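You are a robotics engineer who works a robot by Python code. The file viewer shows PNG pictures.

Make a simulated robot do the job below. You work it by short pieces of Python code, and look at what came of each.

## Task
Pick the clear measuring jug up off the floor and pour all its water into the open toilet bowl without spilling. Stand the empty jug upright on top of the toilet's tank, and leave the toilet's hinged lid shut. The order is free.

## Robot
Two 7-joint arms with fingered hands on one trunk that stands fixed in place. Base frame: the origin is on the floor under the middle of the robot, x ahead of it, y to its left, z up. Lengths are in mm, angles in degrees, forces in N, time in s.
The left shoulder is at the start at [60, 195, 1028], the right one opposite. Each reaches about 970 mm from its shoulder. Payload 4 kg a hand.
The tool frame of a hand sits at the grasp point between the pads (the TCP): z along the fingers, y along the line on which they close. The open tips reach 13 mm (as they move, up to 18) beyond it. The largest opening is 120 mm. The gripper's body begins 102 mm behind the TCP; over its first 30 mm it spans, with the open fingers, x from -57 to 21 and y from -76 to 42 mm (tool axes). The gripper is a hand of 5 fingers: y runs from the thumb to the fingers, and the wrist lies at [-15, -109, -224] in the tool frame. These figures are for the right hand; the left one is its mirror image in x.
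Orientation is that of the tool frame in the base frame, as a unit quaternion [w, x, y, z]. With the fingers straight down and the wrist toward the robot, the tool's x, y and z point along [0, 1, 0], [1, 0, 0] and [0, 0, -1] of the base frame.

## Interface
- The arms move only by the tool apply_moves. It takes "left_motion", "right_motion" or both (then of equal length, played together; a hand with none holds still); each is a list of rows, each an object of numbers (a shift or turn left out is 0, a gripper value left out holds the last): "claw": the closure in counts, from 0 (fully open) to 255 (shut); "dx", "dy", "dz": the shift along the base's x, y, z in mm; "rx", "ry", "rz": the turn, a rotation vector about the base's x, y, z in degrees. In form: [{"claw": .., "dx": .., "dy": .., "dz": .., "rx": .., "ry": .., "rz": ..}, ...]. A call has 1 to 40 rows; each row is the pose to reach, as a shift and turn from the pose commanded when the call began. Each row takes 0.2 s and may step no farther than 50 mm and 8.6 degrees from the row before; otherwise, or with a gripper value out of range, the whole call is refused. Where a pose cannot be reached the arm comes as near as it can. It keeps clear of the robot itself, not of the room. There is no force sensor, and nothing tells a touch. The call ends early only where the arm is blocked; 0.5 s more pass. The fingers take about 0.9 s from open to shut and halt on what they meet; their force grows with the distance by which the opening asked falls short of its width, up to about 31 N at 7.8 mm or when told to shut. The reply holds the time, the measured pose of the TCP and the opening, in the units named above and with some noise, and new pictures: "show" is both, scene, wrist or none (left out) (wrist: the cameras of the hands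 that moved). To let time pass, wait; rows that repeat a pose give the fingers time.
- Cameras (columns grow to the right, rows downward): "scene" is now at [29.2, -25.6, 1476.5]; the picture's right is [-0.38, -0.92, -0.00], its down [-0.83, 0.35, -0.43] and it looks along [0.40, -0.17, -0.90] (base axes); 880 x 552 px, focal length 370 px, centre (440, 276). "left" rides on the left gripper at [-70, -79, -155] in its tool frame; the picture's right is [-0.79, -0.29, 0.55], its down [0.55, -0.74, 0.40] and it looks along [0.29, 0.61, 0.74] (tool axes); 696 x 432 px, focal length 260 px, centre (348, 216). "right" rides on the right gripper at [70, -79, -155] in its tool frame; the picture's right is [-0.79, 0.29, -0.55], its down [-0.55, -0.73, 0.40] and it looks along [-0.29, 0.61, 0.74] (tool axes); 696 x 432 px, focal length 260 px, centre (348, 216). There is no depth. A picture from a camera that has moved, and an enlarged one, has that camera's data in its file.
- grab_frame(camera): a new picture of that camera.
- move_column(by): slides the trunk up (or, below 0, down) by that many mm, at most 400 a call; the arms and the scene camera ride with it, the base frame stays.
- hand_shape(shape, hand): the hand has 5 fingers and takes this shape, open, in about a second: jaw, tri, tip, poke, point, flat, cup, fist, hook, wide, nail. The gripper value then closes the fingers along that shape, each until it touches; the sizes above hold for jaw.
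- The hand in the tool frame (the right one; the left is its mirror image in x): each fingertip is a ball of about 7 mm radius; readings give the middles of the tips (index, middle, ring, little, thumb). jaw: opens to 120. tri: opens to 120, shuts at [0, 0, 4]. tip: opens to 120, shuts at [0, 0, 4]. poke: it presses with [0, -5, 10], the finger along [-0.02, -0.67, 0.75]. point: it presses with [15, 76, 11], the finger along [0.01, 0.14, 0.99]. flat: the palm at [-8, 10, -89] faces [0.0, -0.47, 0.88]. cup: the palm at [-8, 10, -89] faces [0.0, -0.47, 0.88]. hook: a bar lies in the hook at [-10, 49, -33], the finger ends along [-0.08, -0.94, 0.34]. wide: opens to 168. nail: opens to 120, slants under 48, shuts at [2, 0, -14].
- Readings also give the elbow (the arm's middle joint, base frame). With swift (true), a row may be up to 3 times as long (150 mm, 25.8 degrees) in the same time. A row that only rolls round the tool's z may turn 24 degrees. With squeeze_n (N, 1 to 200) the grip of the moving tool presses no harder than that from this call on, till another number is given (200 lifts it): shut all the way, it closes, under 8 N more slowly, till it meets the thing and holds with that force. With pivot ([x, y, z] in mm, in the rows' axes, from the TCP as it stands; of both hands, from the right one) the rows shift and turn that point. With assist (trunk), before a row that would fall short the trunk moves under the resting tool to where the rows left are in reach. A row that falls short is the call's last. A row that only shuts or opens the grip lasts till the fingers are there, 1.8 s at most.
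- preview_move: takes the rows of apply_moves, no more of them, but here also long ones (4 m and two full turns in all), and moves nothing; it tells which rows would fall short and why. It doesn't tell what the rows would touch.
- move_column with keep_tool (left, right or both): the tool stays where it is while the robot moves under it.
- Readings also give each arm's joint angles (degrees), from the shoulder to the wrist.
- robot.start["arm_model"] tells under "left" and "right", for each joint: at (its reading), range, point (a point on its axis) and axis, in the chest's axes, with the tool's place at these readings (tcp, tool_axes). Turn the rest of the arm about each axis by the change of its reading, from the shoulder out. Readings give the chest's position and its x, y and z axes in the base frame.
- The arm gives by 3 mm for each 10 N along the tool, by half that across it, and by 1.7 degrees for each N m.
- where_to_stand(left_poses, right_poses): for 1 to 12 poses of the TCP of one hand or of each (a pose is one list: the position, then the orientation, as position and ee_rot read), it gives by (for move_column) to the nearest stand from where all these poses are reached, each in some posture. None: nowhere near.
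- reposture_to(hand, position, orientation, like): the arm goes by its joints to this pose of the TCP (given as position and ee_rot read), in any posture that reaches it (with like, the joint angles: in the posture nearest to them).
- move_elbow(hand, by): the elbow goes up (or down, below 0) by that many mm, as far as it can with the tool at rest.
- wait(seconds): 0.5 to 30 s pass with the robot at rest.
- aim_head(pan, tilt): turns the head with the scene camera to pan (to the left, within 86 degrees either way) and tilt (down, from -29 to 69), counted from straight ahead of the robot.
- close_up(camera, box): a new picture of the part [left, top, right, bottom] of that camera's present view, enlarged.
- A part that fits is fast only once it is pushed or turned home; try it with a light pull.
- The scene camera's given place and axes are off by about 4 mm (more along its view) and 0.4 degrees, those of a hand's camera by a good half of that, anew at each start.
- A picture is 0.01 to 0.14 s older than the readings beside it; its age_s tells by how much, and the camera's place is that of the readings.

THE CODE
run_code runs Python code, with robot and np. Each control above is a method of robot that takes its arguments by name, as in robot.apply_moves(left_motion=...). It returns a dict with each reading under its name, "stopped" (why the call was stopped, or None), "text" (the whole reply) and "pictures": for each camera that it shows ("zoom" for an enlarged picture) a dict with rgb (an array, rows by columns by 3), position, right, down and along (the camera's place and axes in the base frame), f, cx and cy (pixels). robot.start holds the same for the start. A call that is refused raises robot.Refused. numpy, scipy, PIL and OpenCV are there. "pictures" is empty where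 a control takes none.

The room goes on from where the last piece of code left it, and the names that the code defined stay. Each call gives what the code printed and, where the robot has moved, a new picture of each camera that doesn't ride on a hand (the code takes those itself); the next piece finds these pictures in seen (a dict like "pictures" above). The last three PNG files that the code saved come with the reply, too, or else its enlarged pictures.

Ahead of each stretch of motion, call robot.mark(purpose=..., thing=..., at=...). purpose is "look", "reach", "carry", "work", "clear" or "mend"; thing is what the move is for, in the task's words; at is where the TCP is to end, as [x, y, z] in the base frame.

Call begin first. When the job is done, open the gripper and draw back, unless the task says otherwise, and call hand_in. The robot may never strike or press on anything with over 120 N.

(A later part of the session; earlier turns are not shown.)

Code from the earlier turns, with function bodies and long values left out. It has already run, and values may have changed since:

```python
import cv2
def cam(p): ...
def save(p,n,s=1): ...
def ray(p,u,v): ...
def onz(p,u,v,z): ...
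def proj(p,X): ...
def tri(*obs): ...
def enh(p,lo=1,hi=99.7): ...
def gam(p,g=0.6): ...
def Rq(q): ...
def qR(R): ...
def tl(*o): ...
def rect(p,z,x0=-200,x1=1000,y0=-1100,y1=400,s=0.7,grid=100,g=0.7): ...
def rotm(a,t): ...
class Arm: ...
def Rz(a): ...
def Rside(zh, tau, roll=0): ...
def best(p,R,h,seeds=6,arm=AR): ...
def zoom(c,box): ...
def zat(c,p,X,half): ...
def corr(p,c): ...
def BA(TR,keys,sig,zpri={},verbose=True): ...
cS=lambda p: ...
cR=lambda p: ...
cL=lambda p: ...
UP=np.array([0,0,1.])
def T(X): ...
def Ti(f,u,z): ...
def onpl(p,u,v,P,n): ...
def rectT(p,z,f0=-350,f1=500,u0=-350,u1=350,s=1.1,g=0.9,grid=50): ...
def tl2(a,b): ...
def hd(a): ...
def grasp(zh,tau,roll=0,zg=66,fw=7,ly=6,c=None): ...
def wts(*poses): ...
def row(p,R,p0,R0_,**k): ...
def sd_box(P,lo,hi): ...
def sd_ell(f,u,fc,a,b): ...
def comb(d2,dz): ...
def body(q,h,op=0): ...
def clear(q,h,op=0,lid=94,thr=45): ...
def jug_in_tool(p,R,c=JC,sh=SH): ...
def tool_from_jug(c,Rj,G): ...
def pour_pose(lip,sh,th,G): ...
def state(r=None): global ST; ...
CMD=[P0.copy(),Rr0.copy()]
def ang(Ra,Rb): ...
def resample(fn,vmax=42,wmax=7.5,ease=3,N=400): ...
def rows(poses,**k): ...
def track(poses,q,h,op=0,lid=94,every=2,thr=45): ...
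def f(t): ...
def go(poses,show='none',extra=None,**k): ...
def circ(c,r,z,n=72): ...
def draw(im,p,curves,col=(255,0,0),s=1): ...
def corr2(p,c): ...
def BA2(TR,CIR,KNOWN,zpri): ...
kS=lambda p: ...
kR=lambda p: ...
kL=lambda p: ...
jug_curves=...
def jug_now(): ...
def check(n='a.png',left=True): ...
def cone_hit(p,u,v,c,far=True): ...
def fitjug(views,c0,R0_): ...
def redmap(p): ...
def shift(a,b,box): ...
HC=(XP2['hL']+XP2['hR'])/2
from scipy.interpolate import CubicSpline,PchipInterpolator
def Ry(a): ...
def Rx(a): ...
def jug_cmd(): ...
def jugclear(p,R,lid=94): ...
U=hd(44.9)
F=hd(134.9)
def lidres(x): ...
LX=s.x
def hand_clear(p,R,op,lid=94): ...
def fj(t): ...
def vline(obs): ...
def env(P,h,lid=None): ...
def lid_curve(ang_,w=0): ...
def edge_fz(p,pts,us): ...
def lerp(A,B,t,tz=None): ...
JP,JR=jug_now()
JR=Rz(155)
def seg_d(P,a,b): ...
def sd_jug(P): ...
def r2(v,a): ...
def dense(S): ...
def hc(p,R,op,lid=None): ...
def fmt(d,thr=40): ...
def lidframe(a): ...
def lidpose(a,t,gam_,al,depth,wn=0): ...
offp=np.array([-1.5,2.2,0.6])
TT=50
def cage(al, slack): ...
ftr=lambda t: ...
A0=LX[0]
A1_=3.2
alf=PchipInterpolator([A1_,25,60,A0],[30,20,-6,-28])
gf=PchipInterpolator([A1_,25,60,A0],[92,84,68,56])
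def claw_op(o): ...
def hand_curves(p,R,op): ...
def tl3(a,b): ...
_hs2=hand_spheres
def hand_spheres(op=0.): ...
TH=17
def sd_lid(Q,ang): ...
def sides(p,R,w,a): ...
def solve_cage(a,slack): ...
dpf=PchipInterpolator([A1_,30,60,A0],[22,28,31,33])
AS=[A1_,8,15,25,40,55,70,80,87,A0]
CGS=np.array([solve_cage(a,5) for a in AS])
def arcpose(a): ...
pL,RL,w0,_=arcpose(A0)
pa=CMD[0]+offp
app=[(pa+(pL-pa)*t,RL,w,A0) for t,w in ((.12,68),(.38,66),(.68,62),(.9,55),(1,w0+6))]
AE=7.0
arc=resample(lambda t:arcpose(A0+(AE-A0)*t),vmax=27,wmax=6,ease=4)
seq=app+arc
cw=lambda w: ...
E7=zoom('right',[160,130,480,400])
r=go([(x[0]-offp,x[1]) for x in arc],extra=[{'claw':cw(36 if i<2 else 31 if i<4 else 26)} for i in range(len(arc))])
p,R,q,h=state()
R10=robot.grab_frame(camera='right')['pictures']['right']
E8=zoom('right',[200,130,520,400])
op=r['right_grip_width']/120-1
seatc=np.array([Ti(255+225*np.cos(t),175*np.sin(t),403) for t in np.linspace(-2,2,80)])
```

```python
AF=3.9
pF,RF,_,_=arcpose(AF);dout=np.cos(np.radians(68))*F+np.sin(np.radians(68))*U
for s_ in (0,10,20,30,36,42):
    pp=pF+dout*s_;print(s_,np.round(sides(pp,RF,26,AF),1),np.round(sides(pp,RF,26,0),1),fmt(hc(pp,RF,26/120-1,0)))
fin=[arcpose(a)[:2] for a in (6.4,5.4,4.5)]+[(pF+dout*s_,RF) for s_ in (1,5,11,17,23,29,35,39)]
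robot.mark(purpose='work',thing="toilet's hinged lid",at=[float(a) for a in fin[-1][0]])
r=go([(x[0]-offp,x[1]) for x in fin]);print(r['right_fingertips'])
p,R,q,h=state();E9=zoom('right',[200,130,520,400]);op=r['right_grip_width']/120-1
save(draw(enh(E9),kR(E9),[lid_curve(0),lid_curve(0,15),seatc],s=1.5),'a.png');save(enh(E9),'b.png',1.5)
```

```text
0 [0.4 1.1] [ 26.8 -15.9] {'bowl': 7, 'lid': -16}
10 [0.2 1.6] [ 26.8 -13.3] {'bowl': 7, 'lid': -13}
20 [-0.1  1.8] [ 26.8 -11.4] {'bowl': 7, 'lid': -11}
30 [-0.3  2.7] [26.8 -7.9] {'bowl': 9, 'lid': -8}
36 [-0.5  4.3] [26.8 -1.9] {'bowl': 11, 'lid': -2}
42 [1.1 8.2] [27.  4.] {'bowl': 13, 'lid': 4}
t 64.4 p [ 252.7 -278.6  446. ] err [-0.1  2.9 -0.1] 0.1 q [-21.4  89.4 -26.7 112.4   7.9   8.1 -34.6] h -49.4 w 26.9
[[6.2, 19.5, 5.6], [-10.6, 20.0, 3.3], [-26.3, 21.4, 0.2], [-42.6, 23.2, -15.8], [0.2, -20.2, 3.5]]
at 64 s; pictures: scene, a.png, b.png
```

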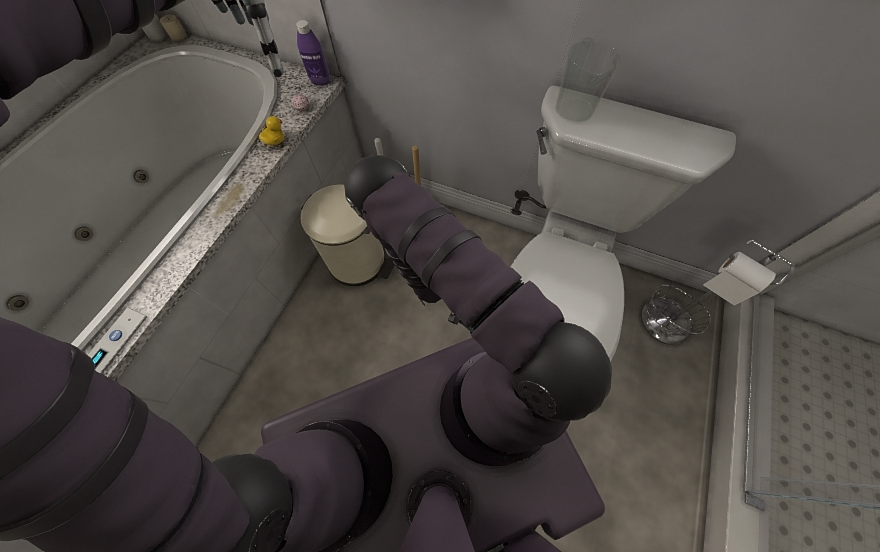

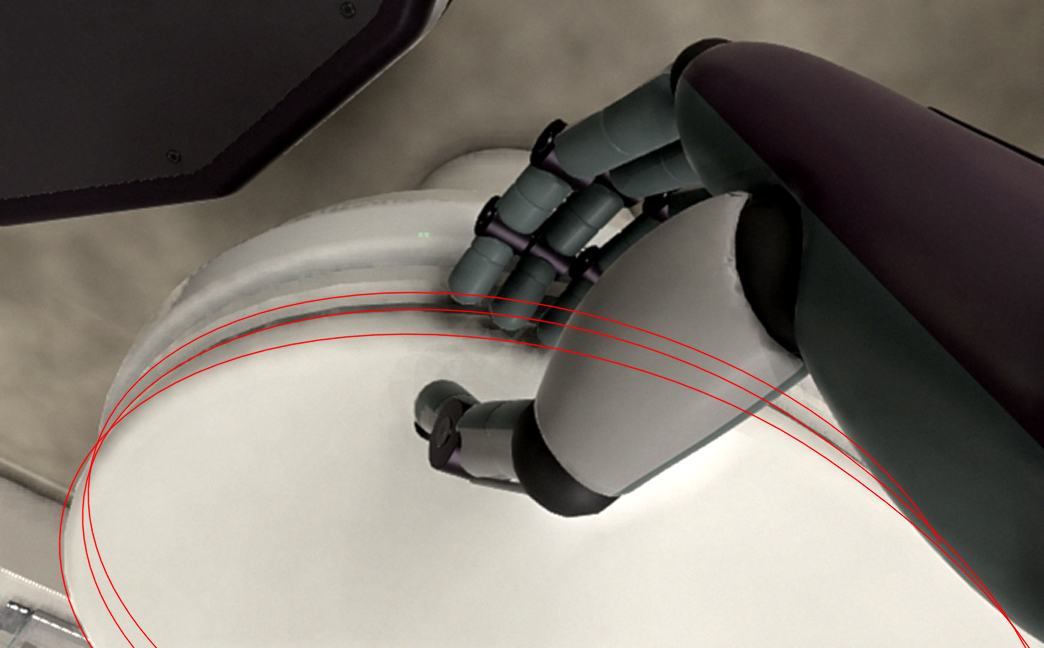

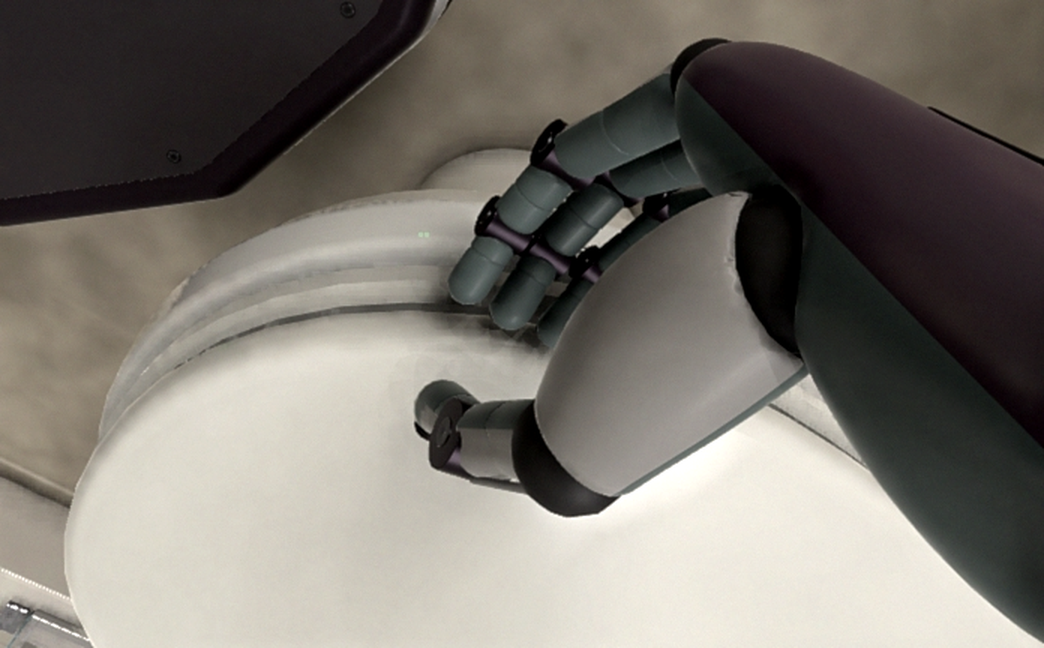

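```python
pa=CMD[0].copy();do2=np.cos(np.radians(80))*F+np.sin(np.radians(80))*U
ret=[(pa+do2*a+UP*b,CMD[1]) for a,b in((8,1),(26,6),(50,20),(76,44),(100,74),(118,102),(129,121),(133,128))]
pv=robot.preview_move(right_motion=rows(ret))['text'];print(pv)
ws=(26,26,40,70,105,140,168,168)
print([fmt(hc(x[0]+offp,x[1],w/120-1 if w<120 else (w-120)/48,0),60) for x,w in zip(ret,ws)])
if pv.startswith('every'):
    robot.mark(purpose='clear',thing="toilet's hinged lid",at=[float(a) for a in ret[-1][0]])
    r=go(ret,extra=[{'claw':cw(w)} for w in ws],squeeze_n=200)
    R11=robot.grab_frame(camera='right')['pictures']['right'];save(enh(R11),'a.png',1.5)
    E10=zoom('scene',[520,20,760,170]);save(draw(enh(E10),kS(E10),jug_curves(JP,JR)[:2]),'b.png')
    E11=zoom('scene',[470,200,690,380]);save(enh(E11),'c.png')
```

```text
every row is in reach
right fingertips at the last pose, as now bent (base frame): [[327.0, -161.0, 556.0], [339.0, -173.0, 555.0], [353.0, -182.0, 555.0], [375.0, -184.0, 560.0], [319.0, -180.0, 592.0]]
[{'bowl': 15, 'lid': 9}, {'bowl': 29, 'lid': 26}, {'bowl': 53, 'lid': 53}, {}, {}, {}, {}, {}]
t 66.6 p [ 327.7 -170.5  573.9] err [-1.6  2.2 -0.2] 0.1 q [-39.8  73.4 -27.6 112.7  11.4  30.2 -28.7] h -49.2 w 166.4
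at 67 s; pictures: scene, a.png, b.png, c.png
```

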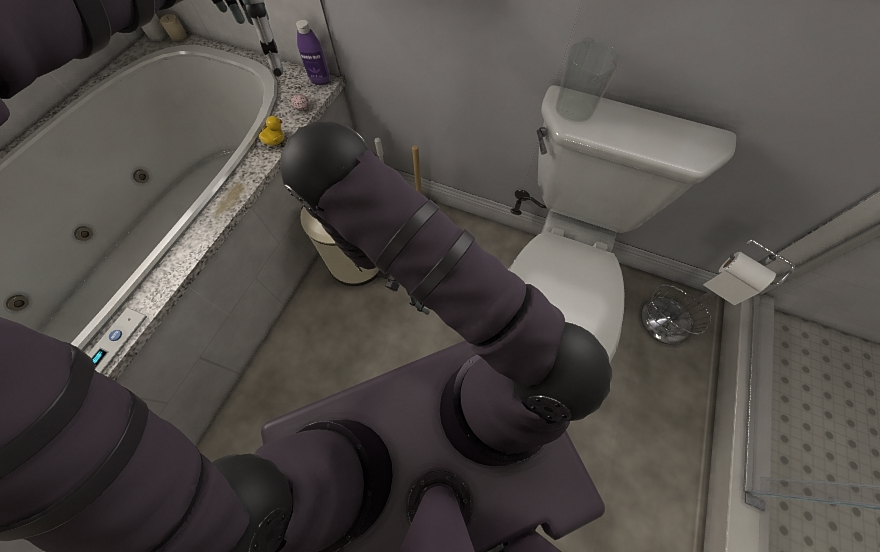

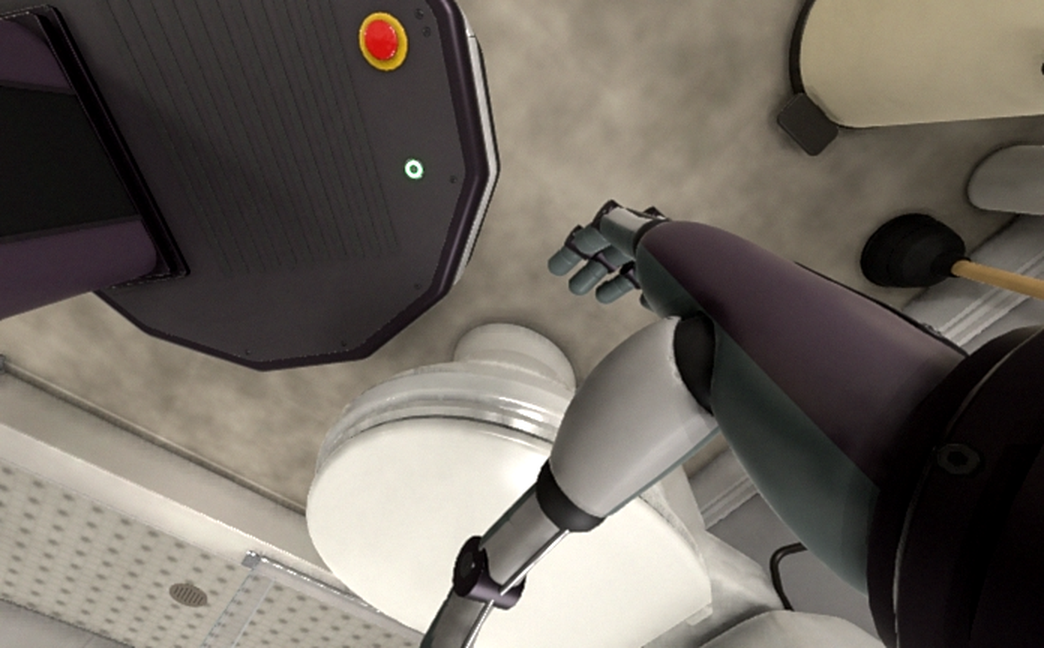

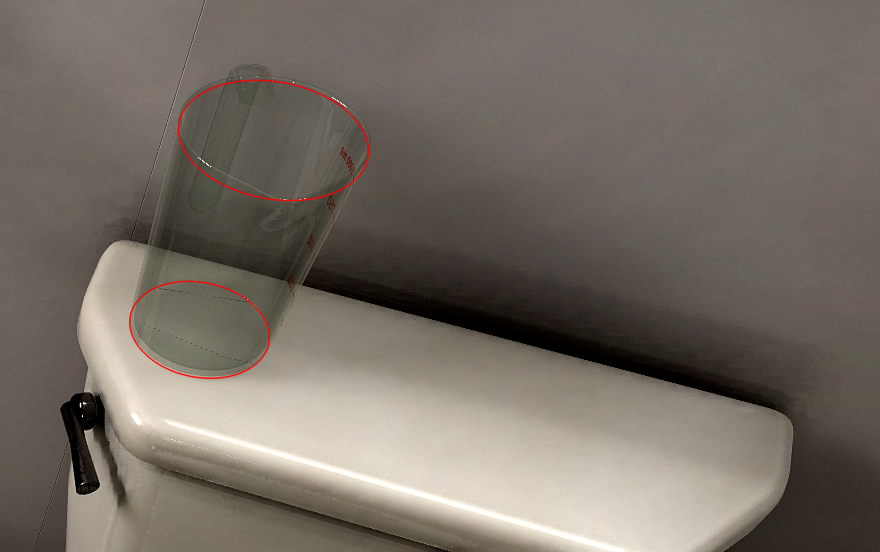

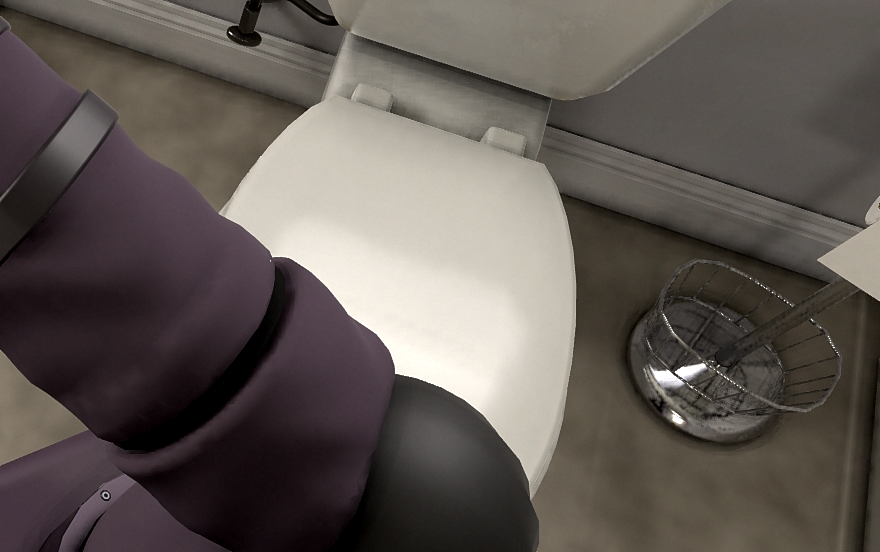

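```python
E12=zoom('right',[190,220,400,350]);save(enh(E12),'a.png',1.5);save(draw(enh(E12),kR(E12),[lid_curve(0)],s=1.5),'b.png')
E13=zoom('scene',[520,20,760,170]);print(np.abs(cv2.GaussianBlur(E13['rgb'],(0,0),2).astype(int)-cv2.GaussianBlur(E10['rgb'],(0,0),2)).max())
```

```text
2
at 67 s; pictures: a.png, b.png
```

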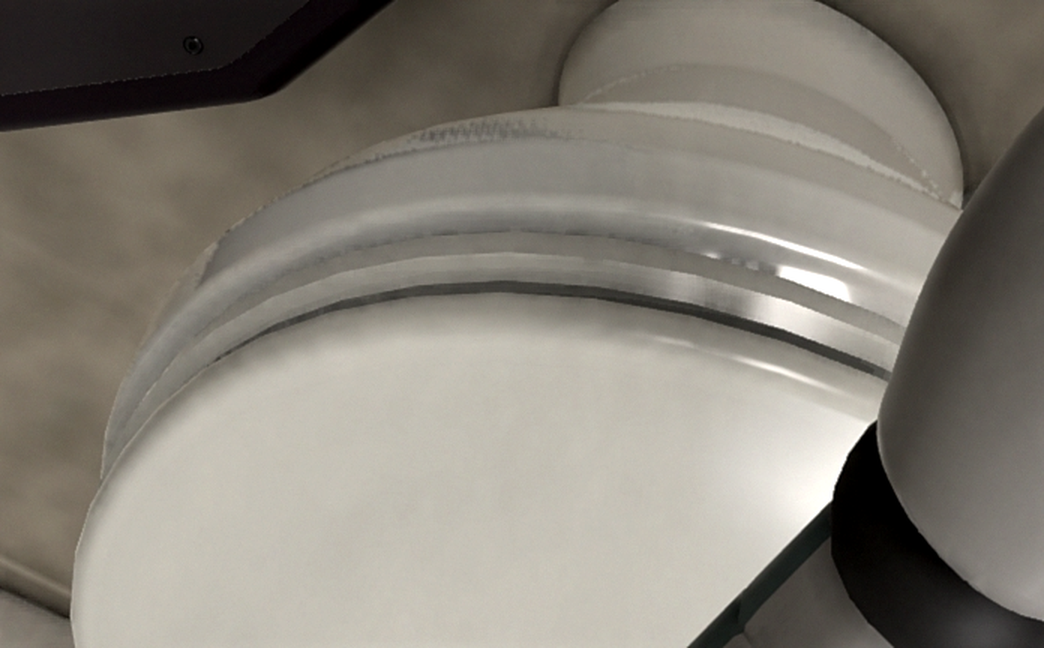

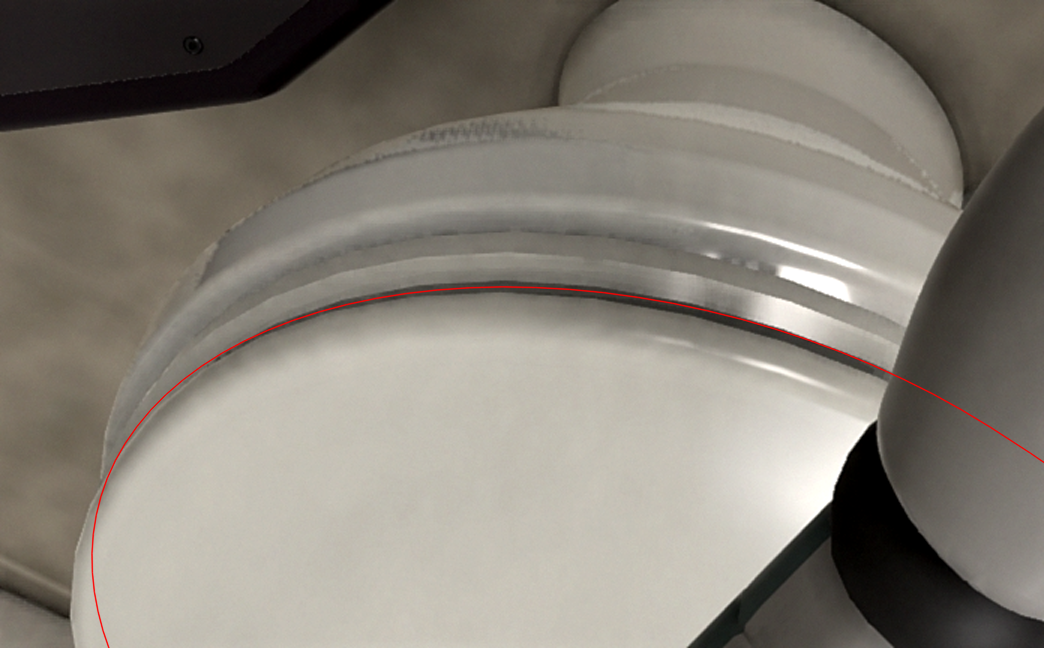

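Request:
hand_in()

```text
Handed in.
```

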